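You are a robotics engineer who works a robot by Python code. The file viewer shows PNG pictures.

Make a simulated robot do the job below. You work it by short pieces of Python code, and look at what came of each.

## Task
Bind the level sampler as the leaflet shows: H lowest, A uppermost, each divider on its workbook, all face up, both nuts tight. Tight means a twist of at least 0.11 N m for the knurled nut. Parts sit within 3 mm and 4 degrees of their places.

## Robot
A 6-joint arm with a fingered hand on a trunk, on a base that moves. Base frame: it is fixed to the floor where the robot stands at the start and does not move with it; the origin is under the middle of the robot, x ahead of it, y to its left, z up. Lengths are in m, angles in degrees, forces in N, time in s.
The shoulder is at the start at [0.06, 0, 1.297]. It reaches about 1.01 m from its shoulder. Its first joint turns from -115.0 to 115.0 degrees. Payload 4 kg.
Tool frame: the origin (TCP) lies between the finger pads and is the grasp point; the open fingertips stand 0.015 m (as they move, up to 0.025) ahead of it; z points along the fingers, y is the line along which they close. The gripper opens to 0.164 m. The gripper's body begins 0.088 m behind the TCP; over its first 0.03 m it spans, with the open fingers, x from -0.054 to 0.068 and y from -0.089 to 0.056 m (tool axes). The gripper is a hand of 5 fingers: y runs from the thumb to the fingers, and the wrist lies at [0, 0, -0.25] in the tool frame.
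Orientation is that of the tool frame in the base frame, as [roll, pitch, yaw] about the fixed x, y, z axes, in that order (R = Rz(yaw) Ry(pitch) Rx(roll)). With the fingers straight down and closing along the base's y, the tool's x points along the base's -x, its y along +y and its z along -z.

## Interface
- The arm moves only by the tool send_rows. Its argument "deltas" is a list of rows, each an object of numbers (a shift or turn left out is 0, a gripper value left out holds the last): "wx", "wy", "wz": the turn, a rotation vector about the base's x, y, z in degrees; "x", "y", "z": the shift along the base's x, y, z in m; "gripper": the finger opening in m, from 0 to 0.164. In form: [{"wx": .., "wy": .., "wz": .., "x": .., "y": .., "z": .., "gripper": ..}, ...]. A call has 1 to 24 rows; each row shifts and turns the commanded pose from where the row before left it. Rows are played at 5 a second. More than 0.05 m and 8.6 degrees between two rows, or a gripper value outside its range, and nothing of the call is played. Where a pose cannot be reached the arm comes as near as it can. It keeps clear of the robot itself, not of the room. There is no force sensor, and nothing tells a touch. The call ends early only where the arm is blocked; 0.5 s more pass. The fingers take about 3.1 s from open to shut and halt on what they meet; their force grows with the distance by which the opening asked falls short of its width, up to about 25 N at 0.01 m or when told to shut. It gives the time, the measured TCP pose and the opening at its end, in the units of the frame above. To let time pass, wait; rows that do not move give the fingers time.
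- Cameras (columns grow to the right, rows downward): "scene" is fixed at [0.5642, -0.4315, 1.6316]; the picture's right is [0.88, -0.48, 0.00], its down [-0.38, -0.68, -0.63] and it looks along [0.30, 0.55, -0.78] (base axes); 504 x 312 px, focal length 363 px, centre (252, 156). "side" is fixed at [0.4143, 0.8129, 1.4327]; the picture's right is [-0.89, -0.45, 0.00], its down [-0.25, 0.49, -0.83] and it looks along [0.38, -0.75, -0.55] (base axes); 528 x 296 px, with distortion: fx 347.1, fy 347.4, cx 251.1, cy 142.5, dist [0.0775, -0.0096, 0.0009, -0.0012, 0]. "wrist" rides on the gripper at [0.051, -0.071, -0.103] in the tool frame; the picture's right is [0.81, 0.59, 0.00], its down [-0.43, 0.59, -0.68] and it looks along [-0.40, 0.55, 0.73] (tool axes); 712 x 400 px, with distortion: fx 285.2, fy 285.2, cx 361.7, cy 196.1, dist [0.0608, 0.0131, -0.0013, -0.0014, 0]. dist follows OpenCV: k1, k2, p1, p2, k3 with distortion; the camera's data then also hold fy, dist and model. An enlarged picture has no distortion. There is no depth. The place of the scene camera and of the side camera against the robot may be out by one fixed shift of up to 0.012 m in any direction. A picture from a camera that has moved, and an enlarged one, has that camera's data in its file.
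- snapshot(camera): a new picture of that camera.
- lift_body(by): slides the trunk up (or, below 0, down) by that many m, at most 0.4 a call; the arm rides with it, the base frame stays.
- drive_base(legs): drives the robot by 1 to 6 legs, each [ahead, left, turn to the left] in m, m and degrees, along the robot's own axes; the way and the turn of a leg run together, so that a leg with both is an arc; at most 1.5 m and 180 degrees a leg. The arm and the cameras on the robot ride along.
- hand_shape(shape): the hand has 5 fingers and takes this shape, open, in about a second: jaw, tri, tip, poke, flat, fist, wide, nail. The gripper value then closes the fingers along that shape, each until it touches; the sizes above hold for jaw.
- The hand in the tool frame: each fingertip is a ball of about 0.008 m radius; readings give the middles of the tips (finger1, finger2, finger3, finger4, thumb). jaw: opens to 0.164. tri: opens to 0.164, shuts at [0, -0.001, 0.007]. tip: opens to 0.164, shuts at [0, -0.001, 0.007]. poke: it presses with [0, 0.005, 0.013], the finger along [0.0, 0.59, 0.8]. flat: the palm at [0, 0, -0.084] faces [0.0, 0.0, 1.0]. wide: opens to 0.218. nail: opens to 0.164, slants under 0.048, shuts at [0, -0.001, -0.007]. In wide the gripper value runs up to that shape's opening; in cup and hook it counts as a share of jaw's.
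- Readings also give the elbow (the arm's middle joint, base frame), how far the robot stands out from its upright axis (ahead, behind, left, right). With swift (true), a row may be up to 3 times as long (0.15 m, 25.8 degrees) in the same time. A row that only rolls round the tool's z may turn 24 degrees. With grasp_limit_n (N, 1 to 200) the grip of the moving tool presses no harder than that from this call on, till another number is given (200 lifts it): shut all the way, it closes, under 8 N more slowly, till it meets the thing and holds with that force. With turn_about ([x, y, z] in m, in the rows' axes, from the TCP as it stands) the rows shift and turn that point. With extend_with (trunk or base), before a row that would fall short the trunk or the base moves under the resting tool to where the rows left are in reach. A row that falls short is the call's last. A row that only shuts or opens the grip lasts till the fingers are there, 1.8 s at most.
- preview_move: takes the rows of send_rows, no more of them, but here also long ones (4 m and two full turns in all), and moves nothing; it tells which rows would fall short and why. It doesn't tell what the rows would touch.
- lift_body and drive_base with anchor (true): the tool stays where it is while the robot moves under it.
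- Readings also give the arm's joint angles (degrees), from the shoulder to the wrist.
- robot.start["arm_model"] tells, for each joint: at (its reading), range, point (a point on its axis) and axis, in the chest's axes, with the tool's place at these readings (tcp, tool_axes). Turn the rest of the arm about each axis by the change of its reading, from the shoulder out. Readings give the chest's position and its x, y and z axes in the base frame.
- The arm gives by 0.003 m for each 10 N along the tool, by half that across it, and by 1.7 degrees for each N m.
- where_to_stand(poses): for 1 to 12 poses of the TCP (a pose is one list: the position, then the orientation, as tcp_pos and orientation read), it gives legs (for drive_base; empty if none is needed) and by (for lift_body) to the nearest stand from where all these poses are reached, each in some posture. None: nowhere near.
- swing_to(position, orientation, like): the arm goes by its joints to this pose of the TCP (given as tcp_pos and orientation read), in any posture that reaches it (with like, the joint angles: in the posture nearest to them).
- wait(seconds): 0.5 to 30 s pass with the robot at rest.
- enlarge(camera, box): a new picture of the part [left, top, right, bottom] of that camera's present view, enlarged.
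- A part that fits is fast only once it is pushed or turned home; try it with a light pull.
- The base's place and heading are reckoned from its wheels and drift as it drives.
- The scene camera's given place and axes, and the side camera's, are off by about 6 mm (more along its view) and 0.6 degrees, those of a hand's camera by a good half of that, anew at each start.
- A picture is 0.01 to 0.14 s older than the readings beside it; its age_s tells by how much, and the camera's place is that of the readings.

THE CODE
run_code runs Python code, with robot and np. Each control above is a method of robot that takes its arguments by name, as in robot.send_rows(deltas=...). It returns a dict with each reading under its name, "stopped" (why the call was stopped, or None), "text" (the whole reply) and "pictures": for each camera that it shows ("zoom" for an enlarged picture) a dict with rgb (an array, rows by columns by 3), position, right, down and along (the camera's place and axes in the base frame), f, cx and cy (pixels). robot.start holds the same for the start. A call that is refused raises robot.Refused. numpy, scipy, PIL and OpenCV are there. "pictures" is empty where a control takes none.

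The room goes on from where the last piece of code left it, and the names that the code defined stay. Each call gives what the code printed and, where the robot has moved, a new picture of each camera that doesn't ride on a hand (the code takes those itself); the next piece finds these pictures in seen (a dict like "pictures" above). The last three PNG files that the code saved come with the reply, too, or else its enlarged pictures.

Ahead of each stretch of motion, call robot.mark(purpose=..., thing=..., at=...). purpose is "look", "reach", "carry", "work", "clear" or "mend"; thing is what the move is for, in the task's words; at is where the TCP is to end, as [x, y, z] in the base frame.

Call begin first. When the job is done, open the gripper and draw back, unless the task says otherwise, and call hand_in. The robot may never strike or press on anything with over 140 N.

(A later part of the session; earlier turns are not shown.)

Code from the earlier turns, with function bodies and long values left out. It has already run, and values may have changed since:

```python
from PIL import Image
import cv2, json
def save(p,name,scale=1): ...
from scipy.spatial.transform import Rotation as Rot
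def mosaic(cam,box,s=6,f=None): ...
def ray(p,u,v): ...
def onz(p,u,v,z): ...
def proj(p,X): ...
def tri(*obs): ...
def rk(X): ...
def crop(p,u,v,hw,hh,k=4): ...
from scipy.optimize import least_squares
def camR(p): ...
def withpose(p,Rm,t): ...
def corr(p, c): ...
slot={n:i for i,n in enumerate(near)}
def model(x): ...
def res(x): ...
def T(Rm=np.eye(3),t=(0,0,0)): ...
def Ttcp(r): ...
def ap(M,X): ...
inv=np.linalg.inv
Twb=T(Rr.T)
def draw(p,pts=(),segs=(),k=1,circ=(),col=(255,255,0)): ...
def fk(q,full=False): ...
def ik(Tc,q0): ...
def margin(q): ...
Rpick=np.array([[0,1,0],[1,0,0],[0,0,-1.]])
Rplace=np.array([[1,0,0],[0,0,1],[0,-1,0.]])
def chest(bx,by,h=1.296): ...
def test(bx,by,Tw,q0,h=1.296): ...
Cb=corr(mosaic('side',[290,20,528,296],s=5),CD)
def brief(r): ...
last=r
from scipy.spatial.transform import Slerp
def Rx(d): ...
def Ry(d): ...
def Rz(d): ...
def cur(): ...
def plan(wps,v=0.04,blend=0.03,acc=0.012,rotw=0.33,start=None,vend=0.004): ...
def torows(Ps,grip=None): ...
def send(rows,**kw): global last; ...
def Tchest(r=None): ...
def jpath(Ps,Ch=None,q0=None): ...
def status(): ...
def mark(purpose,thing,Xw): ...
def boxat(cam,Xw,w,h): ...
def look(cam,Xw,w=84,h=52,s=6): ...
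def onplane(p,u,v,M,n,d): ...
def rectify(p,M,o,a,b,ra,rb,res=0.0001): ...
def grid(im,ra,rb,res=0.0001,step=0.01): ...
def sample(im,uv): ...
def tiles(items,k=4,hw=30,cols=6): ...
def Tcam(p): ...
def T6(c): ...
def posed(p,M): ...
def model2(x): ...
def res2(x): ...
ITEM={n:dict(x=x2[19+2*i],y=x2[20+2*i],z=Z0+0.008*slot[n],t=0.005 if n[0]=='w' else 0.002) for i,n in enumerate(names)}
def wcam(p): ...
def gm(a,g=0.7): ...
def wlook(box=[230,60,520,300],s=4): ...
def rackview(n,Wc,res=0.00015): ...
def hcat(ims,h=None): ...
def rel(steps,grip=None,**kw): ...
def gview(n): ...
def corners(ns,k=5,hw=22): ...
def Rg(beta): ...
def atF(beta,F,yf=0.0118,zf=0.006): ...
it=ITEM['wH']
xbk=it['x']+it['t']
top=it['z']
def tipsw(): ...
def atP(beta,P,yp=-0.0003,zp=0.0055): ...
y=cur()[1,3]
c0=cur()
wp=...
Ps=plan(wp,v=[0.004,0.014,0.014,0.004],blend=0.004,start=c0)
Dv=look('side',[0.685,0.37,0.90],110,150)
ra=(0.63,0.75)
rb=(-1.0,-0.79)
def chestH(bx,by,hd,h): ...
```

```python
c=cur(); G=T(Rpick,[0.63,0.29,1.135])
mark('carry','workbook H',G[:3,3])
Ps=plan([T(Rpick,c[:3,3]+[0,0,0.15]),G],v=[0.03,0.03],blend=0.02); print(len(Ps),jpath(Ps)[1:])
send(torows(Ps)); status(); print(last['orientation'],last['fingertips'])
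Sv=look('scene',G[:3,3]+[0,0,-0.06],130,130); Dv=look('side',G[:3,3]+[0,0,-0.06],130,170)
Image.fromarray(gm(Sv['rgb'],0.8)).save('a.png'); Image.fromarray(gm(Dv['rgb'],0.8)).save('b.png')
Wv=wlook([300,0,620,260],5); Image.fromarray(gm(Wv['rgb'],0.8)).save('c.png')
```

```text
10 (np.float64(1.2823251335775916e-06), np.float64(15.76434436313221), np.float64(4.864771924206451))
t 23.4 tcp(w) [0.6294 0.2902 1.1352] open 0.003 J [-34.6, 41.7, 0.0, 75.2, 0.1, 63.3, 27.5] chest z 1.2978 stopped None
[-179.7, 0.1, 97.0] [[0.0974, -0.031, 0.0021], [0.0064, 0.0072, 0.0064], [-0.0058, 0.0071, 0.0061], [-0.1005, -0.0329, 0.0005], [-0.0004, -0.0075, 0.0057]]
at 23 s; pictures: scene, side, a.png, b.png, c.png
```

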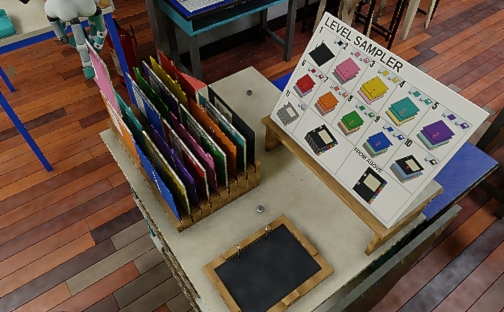

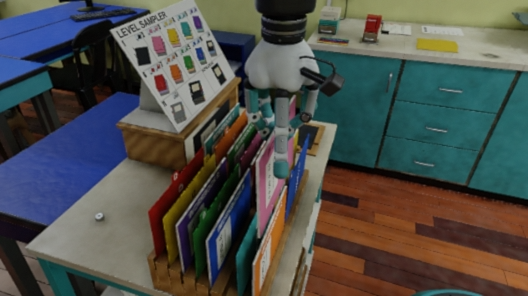

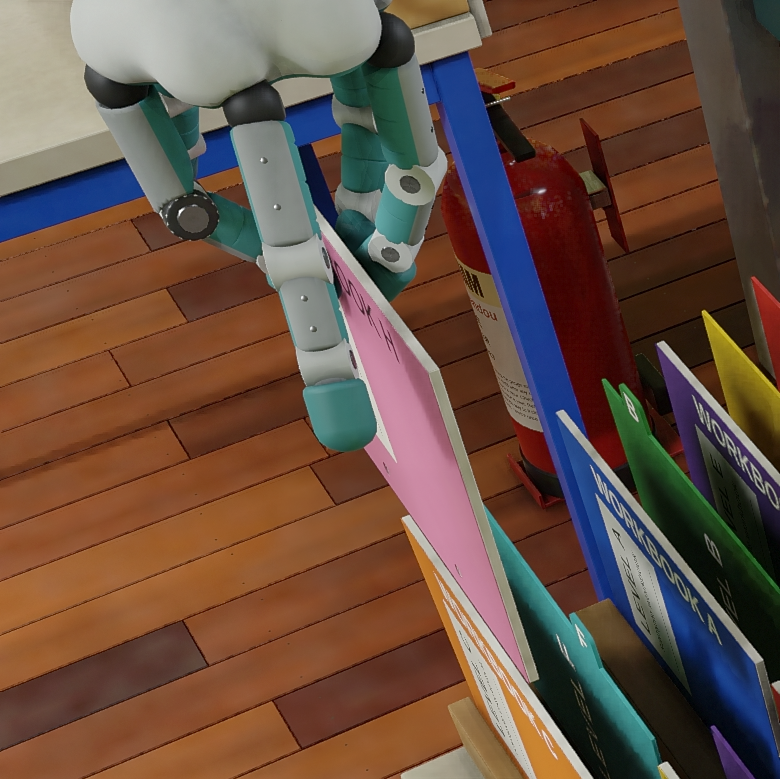

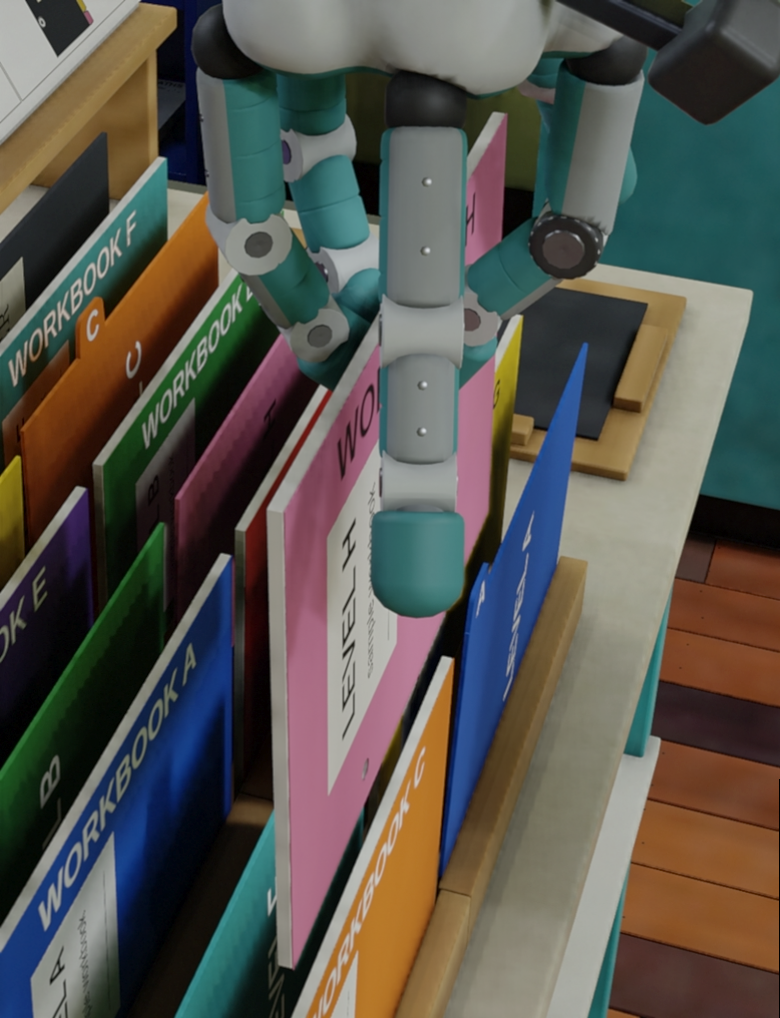

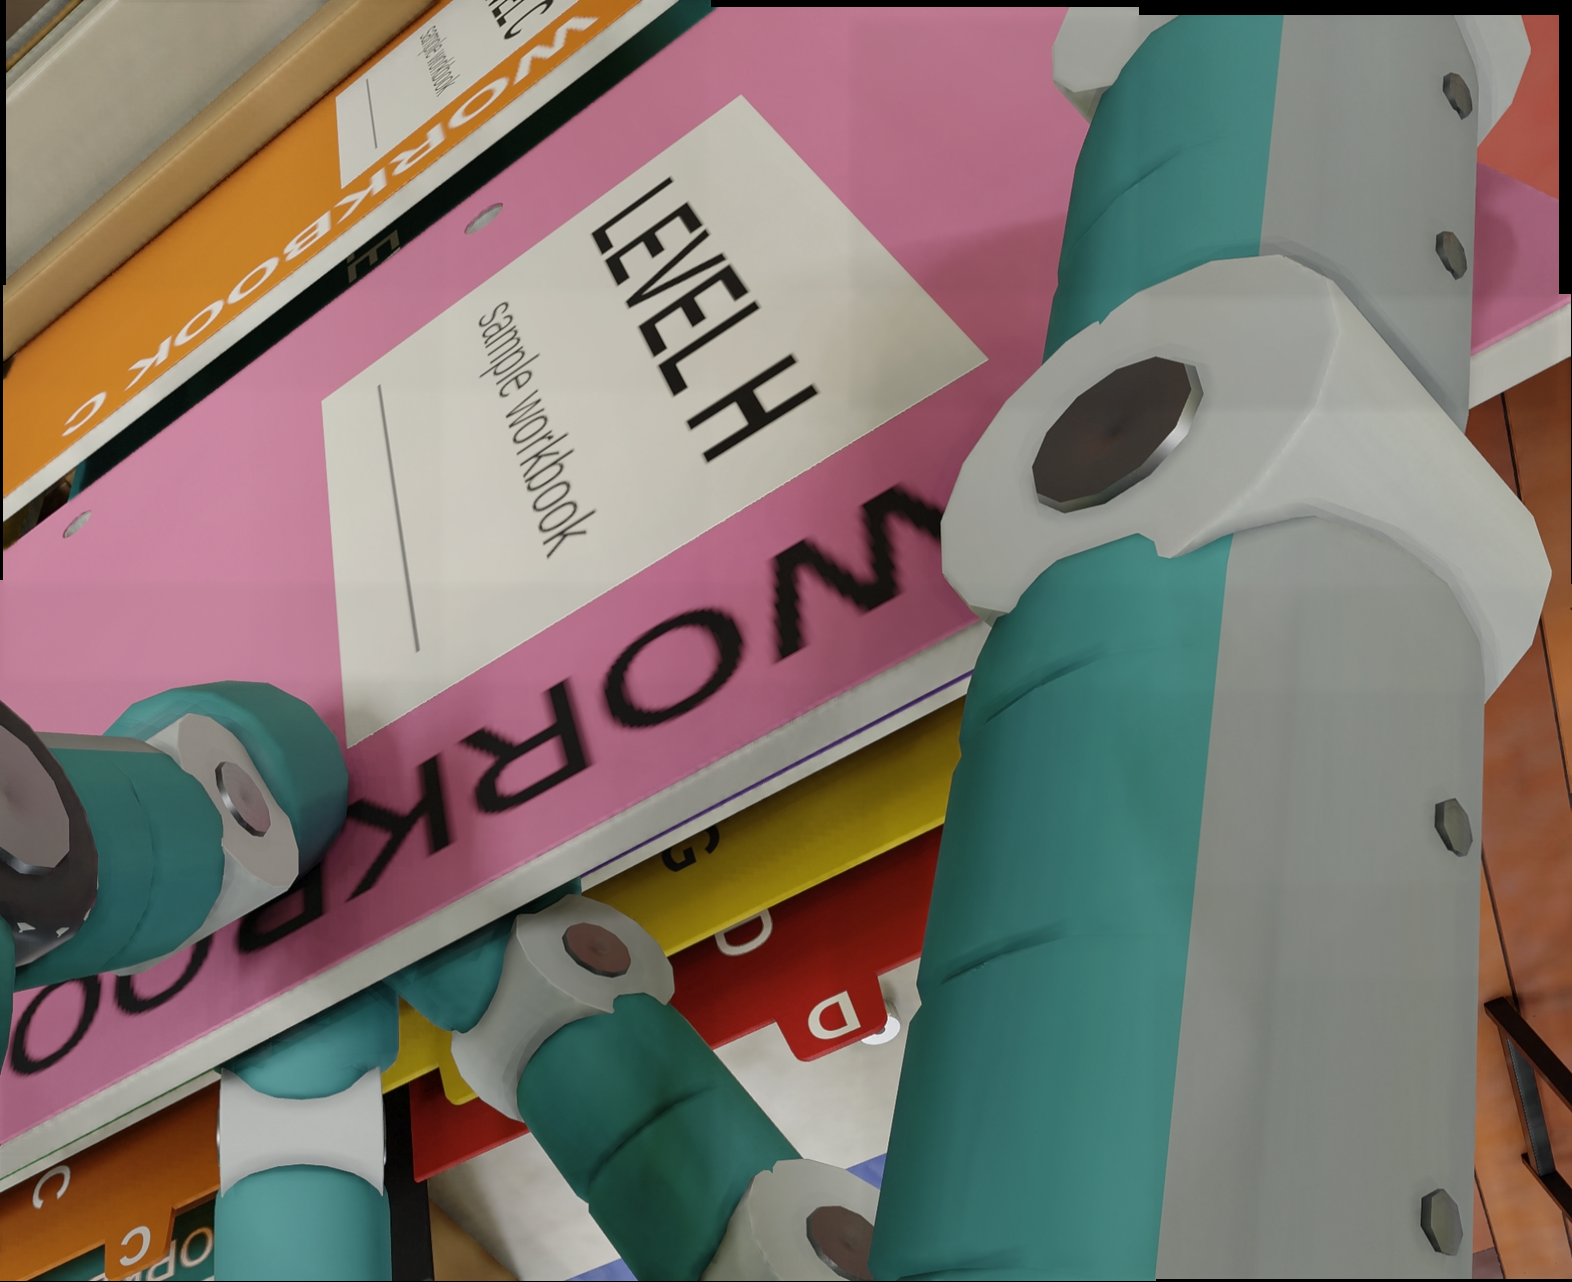

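```python
HA,HC=0.105,0.074
TAB={n:(-0.105+0.02625*i,-0.105+0.02625*(i+1)) for i,n in enumerate(['dH','dG','dF','dE','dD','dC','dB','dA'])}
def thick(n): return 0.0041 if n[0]=='w' else (0.0016 if n[0]=='d' else 0.003)
def plate_edges(n,cam,Tp):
    """outline of the coloured region: (a, b, inward direction) in the plate's frame"""
    o=ap(inv(Tp),cam['position']); t=thick(n); E=[]
    for a,b,nr,vis in [((-HA,-HC),(HA,-HC),(0,0,1),o[2]<-HC),((-HA,HC),(HA,HC),(0,0,-1),o[2]>HC),((-HA,-HC),(-HA,HC),(1,0,0),o[0]<-HA),((HA,-HC),(HA,HC),(-1,0,0),o[0]>HA)]:
        y=(0.0003 if n[0]=='w' else t) if vis else 0.0
        A_=np.array([a[0],y,a[1]]);B_=np.array([b[0],y,b[1]])
        if n in TAB and nr==(0,0,1):
            t0,t1=TAB[n]
            if t0>-0.1: E.append((A_,np.array([t0-0.003,y,-HC]),np.array(nr,float)))
            if t1<0.1: E.append((np.array([t1+0.003,y,-HC]),B_,np.array(nr,float)))
        else: E.append((A_,B_,np.array(nr,float)))
    return E
def fimg(cam):
    if 'F' not in cam or cam.get('Fid')!=id(cam['rgb']):
        cam['F']=cv2.GaussianBlur(cam['rgb'].astype(np.float32),(0,0),0.7); cam['Fid']=id(cam['rgb'])
    return cam['F']
def chroma(c): c=c+6.0; return c/np.linalg.norm(c,axis=-1,keepdims=True)
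def facecolor(cam,Tp):
    a,c=np.meshgrid(np.linspace(-0.095,0.095,40),np.linspace(-0.066,0.066,28)); X=np.stack([a,0*a,c],-1).reshape(-1,3)
    X=X[(X[:,0]<-0.015)|(X[:,2]>0.052)|(X[:,0]>0.085)]; uv=proj(cam,ap(Tp,X)); h,w=cam['rgb'].shape[:2]
    ok=(uv[:,0]>2)&(uv[:,0]<w-3)&(uv[:,1]>2)&(uv[:,1]<h-3); return sample(fimg(cam),uv[ok][None])[0]
def find_edges(cam,Tp,E,Rmm,col=None,step=0.003,ctol=0.13,mask=None,minc=6):
    F=fimg(cam); h,w=F.shape[:2]; out=[]
    for a,b,nr in E:
        m=max(2,int(np.linalg.norm(b-a)/step)); s=np.linspace(0.02,0.98,m)[:,None]; X=a+(b-a)*s; Xw=ap(Tp,X)
        dep=(Xw-cam['position'])@cam['along']; uv=proj(cam,Xw); tg=proj(cam,ap(Tp,X+(b-a)*1e-3))-uv; tg/=np.linalg.norm(tg,axis=1)[:,None]
        nn=np.stack([-tg[:,1],tg[:,0]],1); inn=proj(cam,ap(Tp,X+nr*1e-4))-uv; nn*=-np.sign((nn*inn).sum(1))[:,None]   # outward
        R=int(np.clip(Rmm*1e-3*cam['f']/max(np.median(dep),0.05),3,120)); k=np.arange(-R-4,R+5)
        P=uv[:,None,None,:]+nn[:,None,None,:]*k[None,:,None,None]+tg[:,None,None,:]*np.arange(-3,4)[None,None,:,None]
        ok=(dep>0.04)&(uv[:,0]>6)&(uv[:,0]<w-7)&(uv[:,1]>6)&(uv[:,1]<h-7)
        if mask is not None: ok&=mask(cam,Xw)
        pr=sample(F,P).mean(2); g=np.linalg.norm(pr[:,2:]-pr[:,:-2],axis=2)[:,3:-3]
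        ins=pr[:,1:-7]; outs=pr[:,7:-1]; sc=g*(outs.sum(2)>3)*(ins.sum(2)>3)
        if col is not None:
            di=np.linalg.norm(chroma(ins)-chroma(col),axis=2); sc=sc*np.exp(-(di/ctol)**2)
        sc=np.minimum(sc,60)+0.02*sc
        kk=k[4:-4]; sc=sc*np.exp(-0.5*(kk/(0.8*R))**2)
        pk=np.zeros_like(sc,bool); pk[:,1:-1]=(g[:,1:-1]>=g[:,:-2])&(g[:,1:-1]>g[:,2:]); sc=sc*pk
        j=sc.argmax(1); i=np.arange(m); ok&=sc[i,j]>minc; j=j.clip(1,len(kk)-2)
        d=kk[j]+0.5*(g[i,j-1]-g[i,j+1])/np.minimum(g[i,j-1]-2*g[i,j]+g[i,j+1],-1e-6)
        for ii in np.where(ok)[0]: out.append(np.r_[X[ii],uv[ii]+nn[ii]*d[ii],nn[ii]])
    return np.array(out).reshape(-1,7)
def eres(cam,Tp,O): return ((proj(cam,ap(Tp,O[:,:3]))-O[:,3:5])*O[:,5:7]).sum(1)
HUE={'H':(190,95,135),'G':(185,160,15),'F':(30,125,120),'E':(85,45,130),'D':(150,25,25),'C':(200,110,30),'B':(35,125,45),'A':(25,70,160),'o':(35,38,42)}
def colof(n,cam,Tp):
    c=facecolor(cam,Tp); ref=np.array(HUE[n[1]],float)
    if len(c)<5: return ref
    d=np.linalg.norm(chroma(c)-chroma(ref),axis=1); s=d<0.2
    return np.median(c[s],0) if s.sum()>5 else ref
def fit_plate(n,cams,Tp,Rs=(8,4,2,1,0.7),free=(),sig=(0.01,0.2),extra=None):
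    """cams listed in free get their own small pose correction"""
    cams=list(cams); T0=Tp.copy(); x=np.zeros(6+6*len(free))
    def cs(x):
        c=list(cams)
        for j,i in enumerate(free): c[i]=posed(cams[i],Tcam(cams[i])@T6(x[6+6*j:12+6*j]))
        return c
    for c in cams: fimg(c)
    for R in Rs:
        Tp=T0@T6(x[:6]); cc=cs(x); O=[find_edges(c,Tp,plate_edges(n,c,Tp),R,colof(n,c,Tp)) for c in cc]
        def f(x):
            Tp=T0@T6(x[:6]); r=[eres(c,Tp,o) for c,o in zip(cs(x),O)]
            return np.concatenate(r+[x[:3]/sig[0],x[3:6]/sig[1]]+[np.r_[x[6+6*j:9+6*j]/0.0005,x[9+6*j:12+6*j]/0.002] for j in range(len(free))])
        x=least_squares(f,x,loss='cauchy',f_scale=max(0.7,R*0.5),x_scale=0.001).x
    Tp=T0@T6(x[:6]); cc=cs(x)
    print('fit',[(len(o),round(float(np.median(np.abs(eres(c,Tp,o)))),2)) if len(o) else 0 for c,o in zip(cc,O)],x[6:])
    return Tp,cc,O
def overlay(n,cam,Tp,O=None,k=1):
    im=draw(dict(cam,rgb=gm(cam['rgb'],0.8)),segs=[(ap(Tp,a),ap(Tp,b)) for a,b,_ in plate_edges(n,cam,Tp)],k=k)
    if O is not None:
        for o,e in zip(O,eres(cam,Tp,O)): cv2.circle(im,(int(o[3]*k),int(o[4]*k)),2,(0,255,0) if abs(e)<1.5 else (255,0,0),-1)
    return im
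def inhand(Tp,Tt=None):
    M=inv(cur() if Tt is None else Tt)@Tp; print('in hand: fore-edge middle',ap(M,[0,0,-HC]),'turn xyz',Rot.from_matrix(M[:3,:3]).as_rotvec(degrees=True).round(2)); return M
Wv=wlook([230,0,712,300],4)
Tp0=cur()@T(Rx(2),[0,-0.0025,-0.012])@T(t=[0,0,HC])
Tp,cc,O=fit_plate('wH',[Sv,Dv,Wv],Tp0,free=(2,)); Mh=inhand(Tp)
Image.fromarray(hcat([overlay('wH',c,Tp,o) for c,o in zip(cc[:2],O)],1000)).save('a.png'); Image.fromarray(overlay('wH',cc[2],Tp,O[2])).save('b.png')
Wz=posed(mosaic('wrist',[300,15,420,125],s=6),Tcam(cc[2]))
ra=(-0.055,0.055); rb=(0.045,0.08)
Image.fromarray(grid(gm(rectify(Wz,Tp,[0,0,0],[1,0,0],[0,0,1],ra,rb,0.00007)),ra,rb,0.00007,0.005)).save('c.png')
```

```text
fit [(142, 0.19), (187, 0.18), (111, 0.06)] [ 0.0016  0.0018 -0.0045  0.0013  0.0033  0.003 ]
in hand: fore-edge middle [ 0.0011 -0.002  -0.0154] turn xyz [ 1.74  0.05 -0.14]
at 23 s; pictures: a.png, b.png, c.png
```

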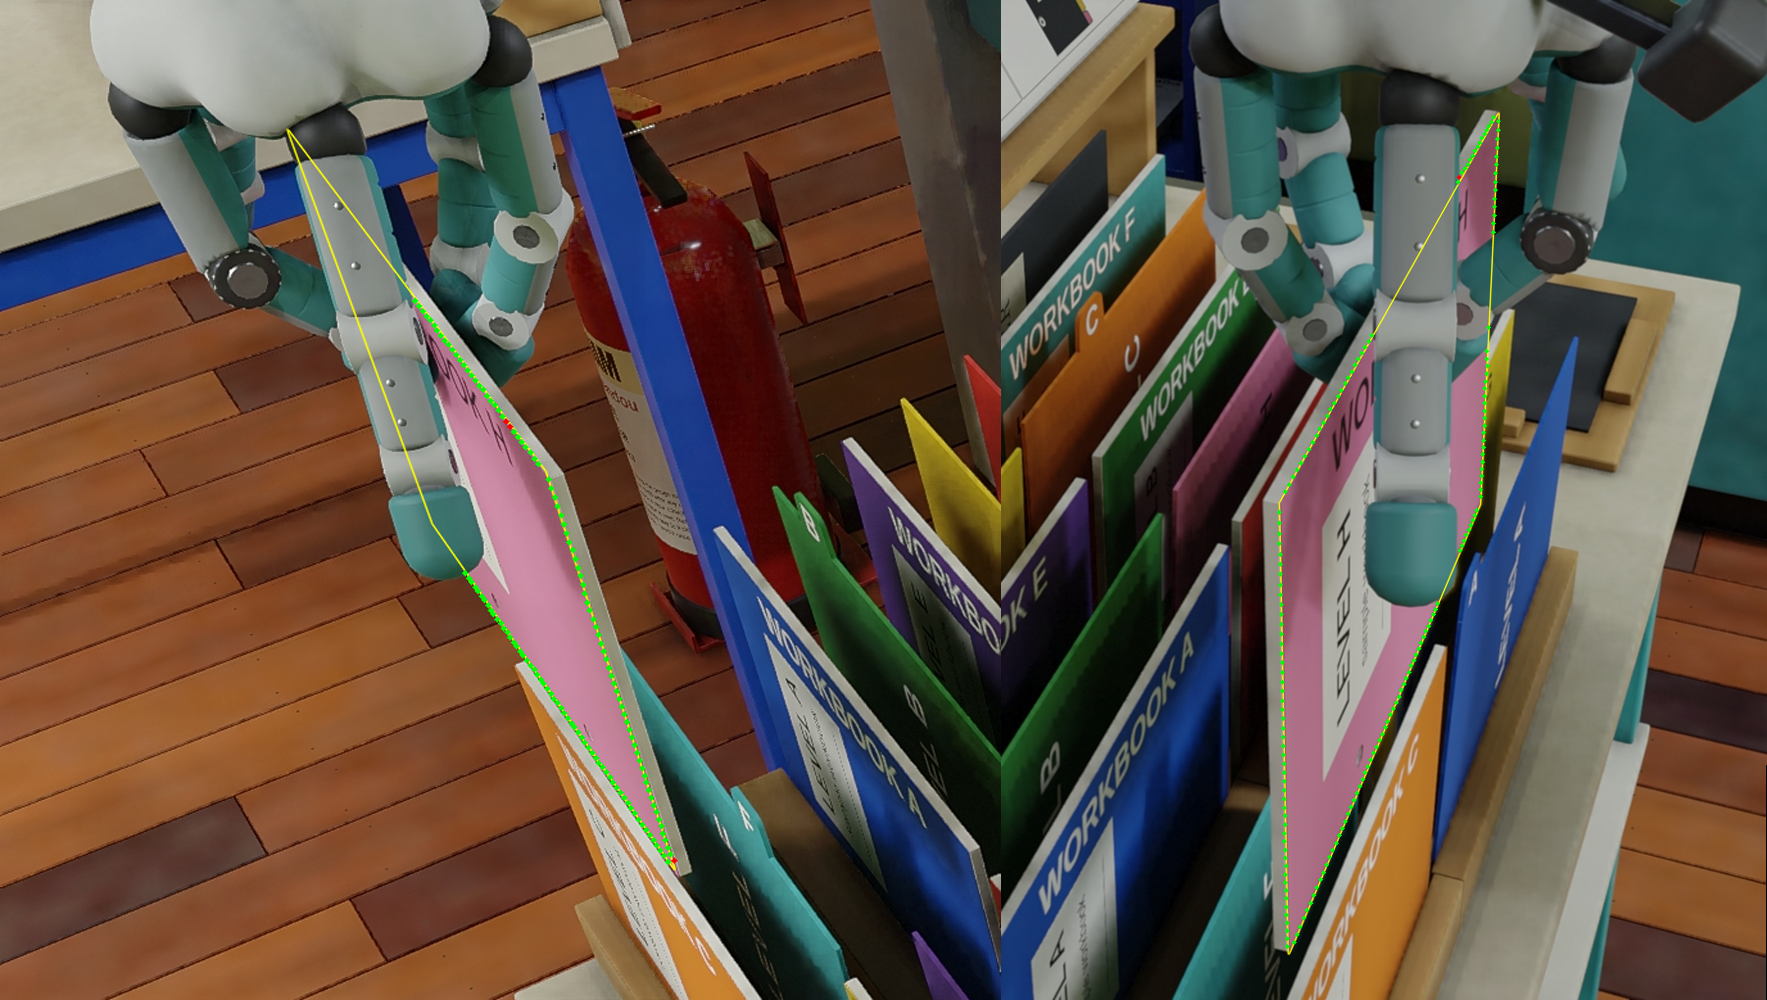

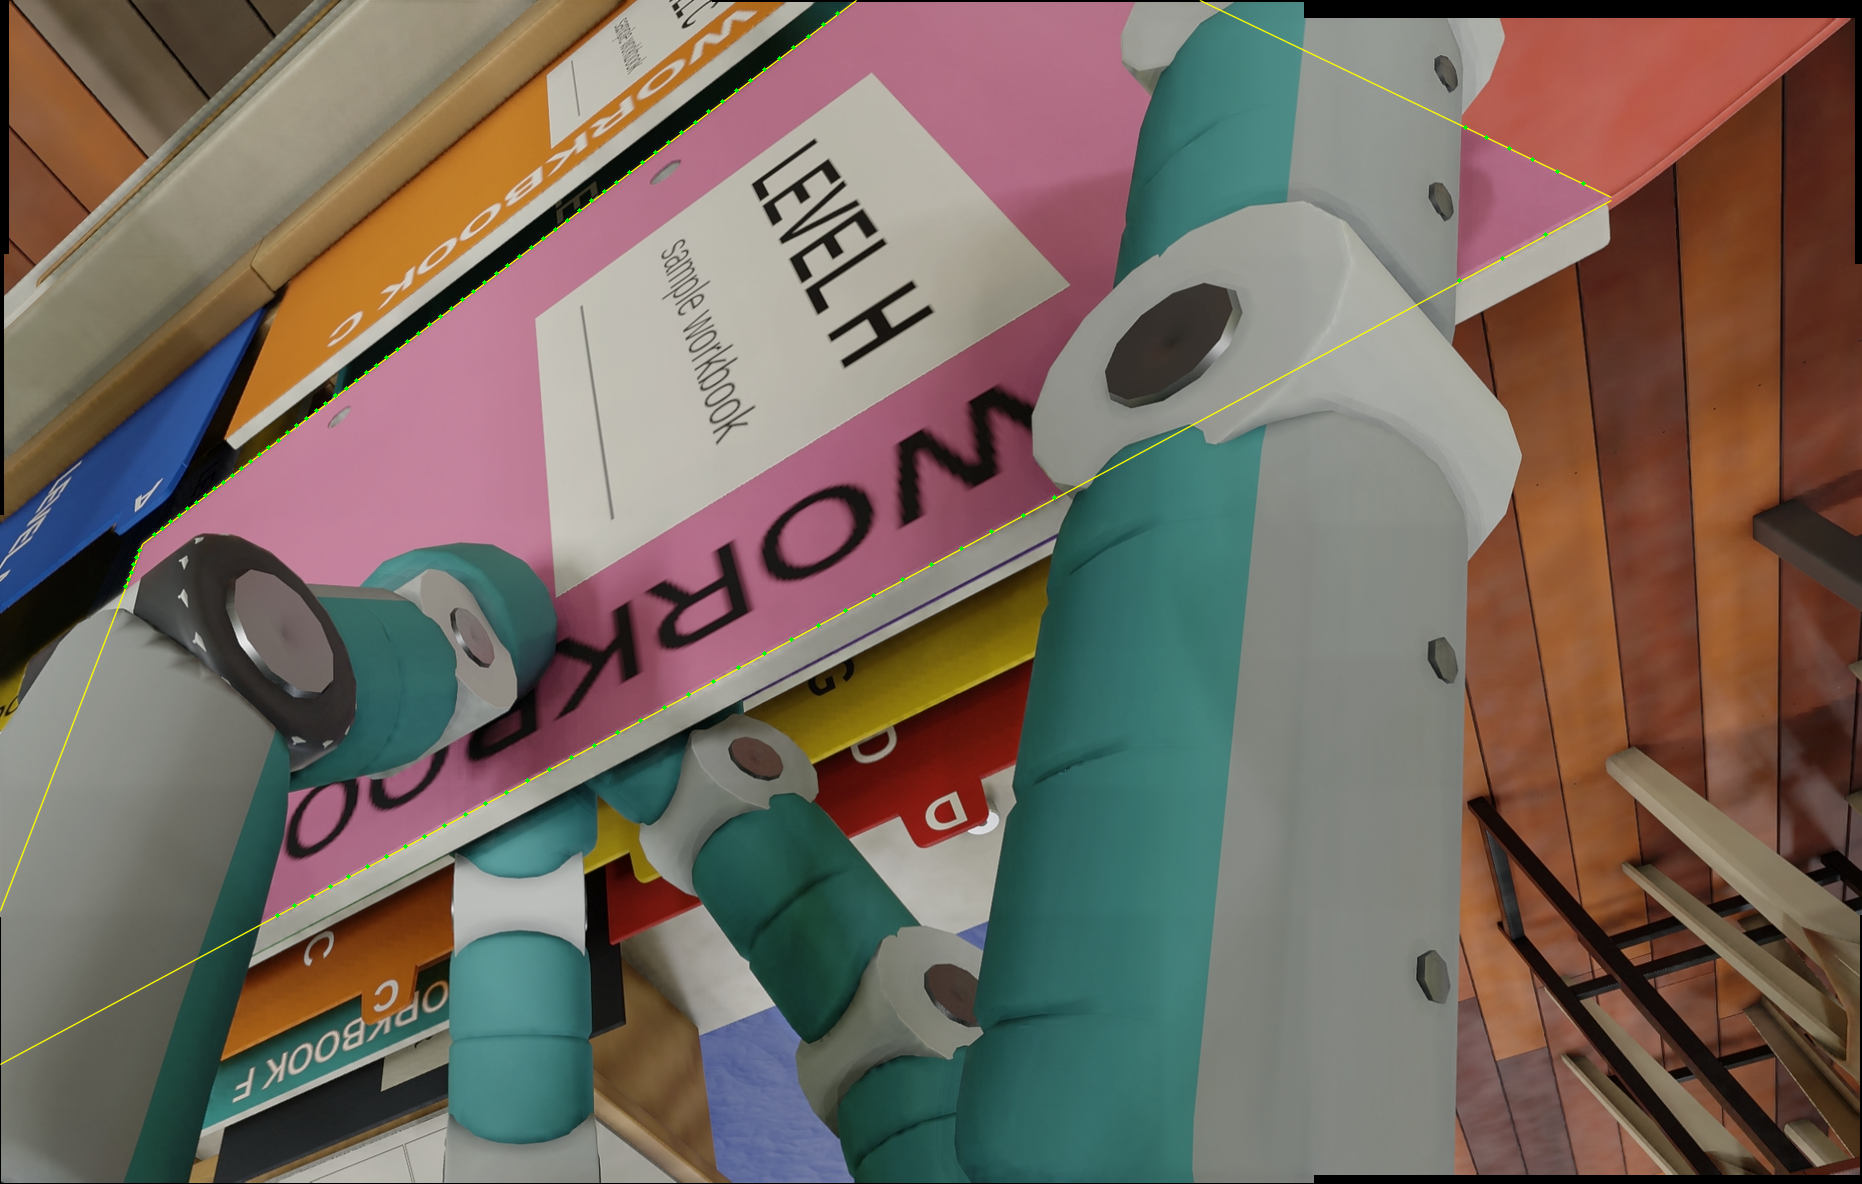

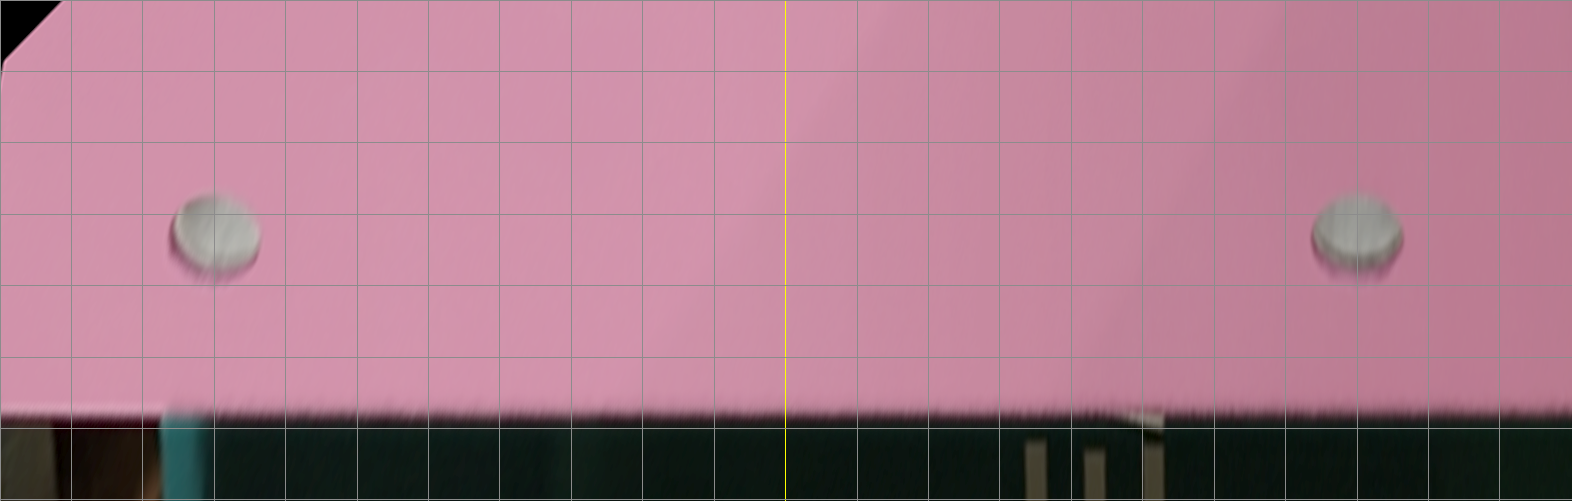

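```python
def rackpose(n):
    v=ITEM[n]; xs=0.6324+0.028*slot[n]-thick(n)/2; lean=np.degrees((v['x']-xs)/0.148)
    Rm=Ry(lean)@Rpick; return T(Rm,[v['x'],v['y'],v['z']])@T(t=[0,0,HC])
pts={('wC',0):None,('dD',0):None,('dG',0):None,('dC',1):None,('wF',1):None,('cov',1):None}
items=[]
for cam,lab in ((Wv,'read'),(cc[2],'fit')):
    for (n,i) in pts:
        v=ITEM[n]; X=np.array([v['x'],v['y']+(-0.105,0.105)[i],v['z']]); items.append((cam,proj(cam,X),n+' '+lab))
Image.fromarray(tiles(items,4,30,6)).save('a.png')
print(Tp[:3,3],cur()[:3,3])
```

```text
[0.6248 0.2913 1.0767] [0.6294 0.2902 1.1352]
at 23 s; pictures: a.png
```

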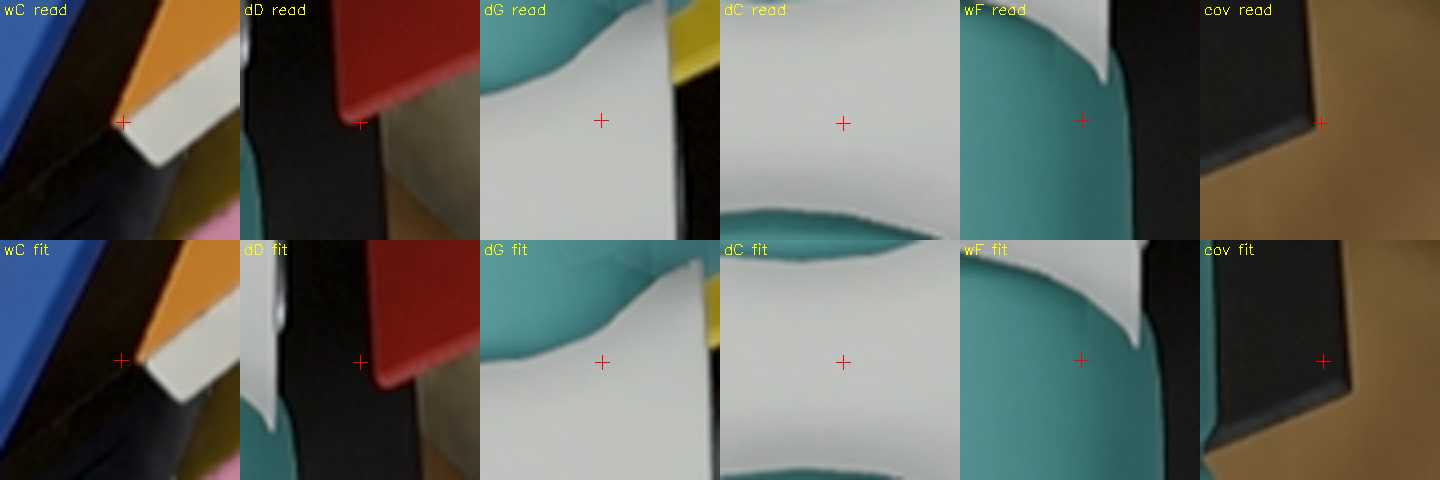

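```python
cpts=[]
for (n,i),d in {('wC',0):(-2.75,0.25),('dD',0):(-4.75,-1),('cov',1):(-4,-2.5)}.items():
    v=ITEM[n]; X=np.array([v['x'],v['y']+(-0.105,0.105)[i],v['z']]); cpts.append((X,proj(Wv,X)+d))
Tc=rackpose('wC'); Oc=find_edges(Wv,Tc,plate_edges('wC',Wv,Tc)[:1],2,np.array([200,130,50.])); print(len(Oc),np.median(eres(Wv,Tc,Oc)))
def f(x,fix=False):
    P=Tp@T6(x[:6]); W=posed(Wv,Tcam(Wv)@T6(x[6:12])); r=[]
    for c,o in zip([Sv,Dv,W],O):
        o=o.copy(); o[:,0]*=1+x[12]/HA; o[:,2]*=1+x[13]/HC; r.append(eres(c,P,o))
    r+=[3*(proj(W,X)-uv) for X,uv in cpts]+[eres(W,Tc,Oc)*0.5,x[6:9]/0.005,x[9:12]/0.01,x[12:]/(1e-6 if fix else 0.001)]
    return np.concatenate(r)
for fix in (True,False):
    s=least_squares(f,np.zeros(14),loss='cauchy',f_scale=1.5,x_scale=0.001,args=(fix,)); x=s.x; print(s.cost,x[:6],x[6:12],x[12:])
    W=posed(Wv,Tcam(Wv)@T6(x[6:12])); print([proj(W,X)-uv for X,uv in cpts], 'cam shift world',W['position']-Wv['position'])
```

```text
59 1.1828592419624115
82.47599567932947 [-0.0004  0.0001  0.0003  0.0009 -0.0016  0.0006] [ 0.0045  0.001  -0.0027  0.0013 -0.008  -0.0018] [-0.  0.]
[array([-0.0112,  0.8052]), array([-0.0842, -1.2704]), array([-0.459 ,  0.0134])] cam shift world [0.0018 0.0043 0.0026]
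66.33181673614904 [-0.0007  0.0002  0.0008 -0.0021 -0.0065  0.0022] [ 0.0041  0.0014 -0.0021  0.0031 -0.0072 -0.0028] [-0.0006  0.0008]
[array([0.2389, 0.4919]), array([ 0.0168, -0.1603]), array([-0.4566,  1.3371])] cam shift world [0.0022 0.0036 0.0025]
at 23 s; pictures: none, as the robot has not moved
```

```python
def basew():
    x,y,h=last['robot x, y, heading']; return Twb@T(Rz(h),[x,y,0])
def drive_to(bx,by):
    global last
    d=ap(inv(basew()),[bx,by,0]); last=robot.drive_base(legs=[[float(d[0]),float(d[1]),0.0]])
    print('drive',d[:2],'->',basew()[:2,3],last['robot x, y, heading'],last['stopped'])
print(ap(Twb,last['elbow']))
mark('carry','workbook H',[0.742,-0.33,0.93])
drive_to(0.15,-0.75); status()
G=T(Rx(-5)@Rplace,[0.742,-0.335,0.93])
Ps=plan([T(Rx(-8)@Rplace,[0.742,-0.37,1.04]),G],v=[0.046,0.03],blend=0.06); Q,e,m,dq=jpath(Ps); print(len(Ps),e,m,dq); print(Q[::2].round())
print(robot.preview_move(deltas=torows(Ps)[:24])['text'])
```

```text
[0.2945 0.1153 1.5344]
drive [ 0.2442 -0.7236] -> [ 0.1437 -0.7539] [0.2364, -0.7302, -0.4] None
t 27.6 tcp(w) [ 0.7764 -0.4667  1.1348] open 0.003 J [-34.6, 41.7, 0.0, 75.0, 0.1, 63.5, 27.5] chest z 1.2969 stopped None
23 1.5212700909784273e-06 3.2829846243465113 7.2738431061616495
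[[-35.  42.  75.  -0.  63.  28.]
 [-34.  43.  73.   4.  65.  28.]
 [-31.  46.  71.  14.  68.  29.]
 [-28.  49.  70.  27.  70.  31.]
 [-25.  52.  71.  39.  71.  32.]
 [-23.  55.  73.  52.  71.  32.]
 [-22.  57.  77.  65.  71.  31.]
 [-21.  60.  82.  79.  72.  30.]
 [-22.  63.  86.  94.  75.  28.]
 [-23.  69.  84. 101.  77.  26.]
 [-25.  78.  76. 103.  77.  25.]
 [-26.  83.  71. 104.  78.  25.]]
every row is in reach
fingertips at the last pose, as now bent (base frame): [[0.873, -0.226, 0.961], [0.782, -0.236, 0.922], [0.771, -0.238, 0.922], [0.678, -0.252, 0.963], [0.777, -0.236, 0.936]]
at 28 s; pictures: scene, side
```

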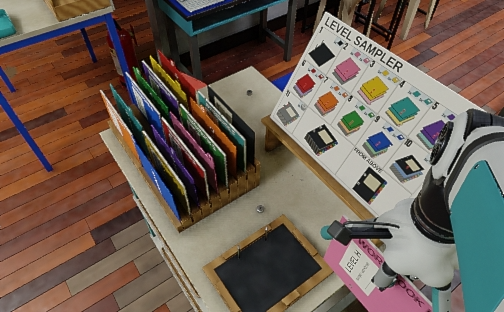

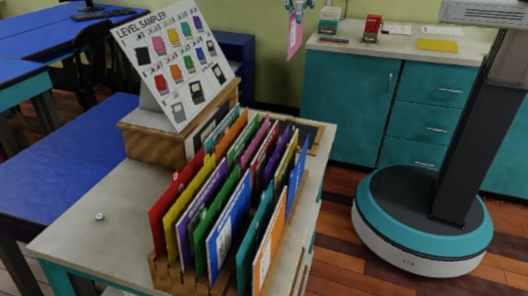

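```python
def slerp(Ra,Rb,s): return Slerp([0,1],Rot.from_matrix([Ra,Rb]))(s).as_matrix()
c=cur(); Rf=Rx(-5)@Rplace
G=T(Rf,[0.742,-0.322,0.965])
Ps=plan([T(slerp(c[:3,:3],Rf,0.4),[0.755,-0.35,1.10]),T(slerp(c[:3,:3],Rf,0.95),[0.742,-0.325,1.01]),G],v=[0.042,0.042,0.03],blend=0.06); Q,e,m,dq=jpath(Ps); print(len(Ps),e,m,dq)
mark('carry','workbook H',G[:3,3]); send(torows(Ps)); status(); print(last['orientation'],last['fingertips'])
def plateviews(Tp,side=True):
    X=Tp[:3,3]; S=look('scene',X+[0,0.01,-0.02],165,150); D=look('side',X,120,80); W=wlook([230,0,712,300],4); return S,D,W
Tp0=cur()@Mh
S,D,W=plateviews(Tp0)
Image.fromarray(overlay('wH',S,Tp0)).save('a.png'); Image.fromarray(overlay('wH',D,Tp0,k=2)).save('b.png'); Image.fromarray(overlay('wH',W,Tp0)).save('c.png')
```

```text
21 2.4487713106083607e-06 4.056443801335021 6.768039332042605
t 32.3 tcp(w) [ 0.741  -0.3244  0.9656] open 0.003 J [-26.8, 77.7, 0.0, 75.9, 105.3, 77.1, 25.6] chest z 1.2977 stopped None
[-95.0, 0.2, 7.3] [[0.0988, -0.0319, 0.0021], [0.0051, 0.0064, 0.0056], [-0.0063, 0.0072, 0.0063], [-0.0887, -0.0293, 0.0048], [0.0002, -0.0065, 0.0059]]
at 32 s; pictures: scene, side, a.png, b.png, c.png
```

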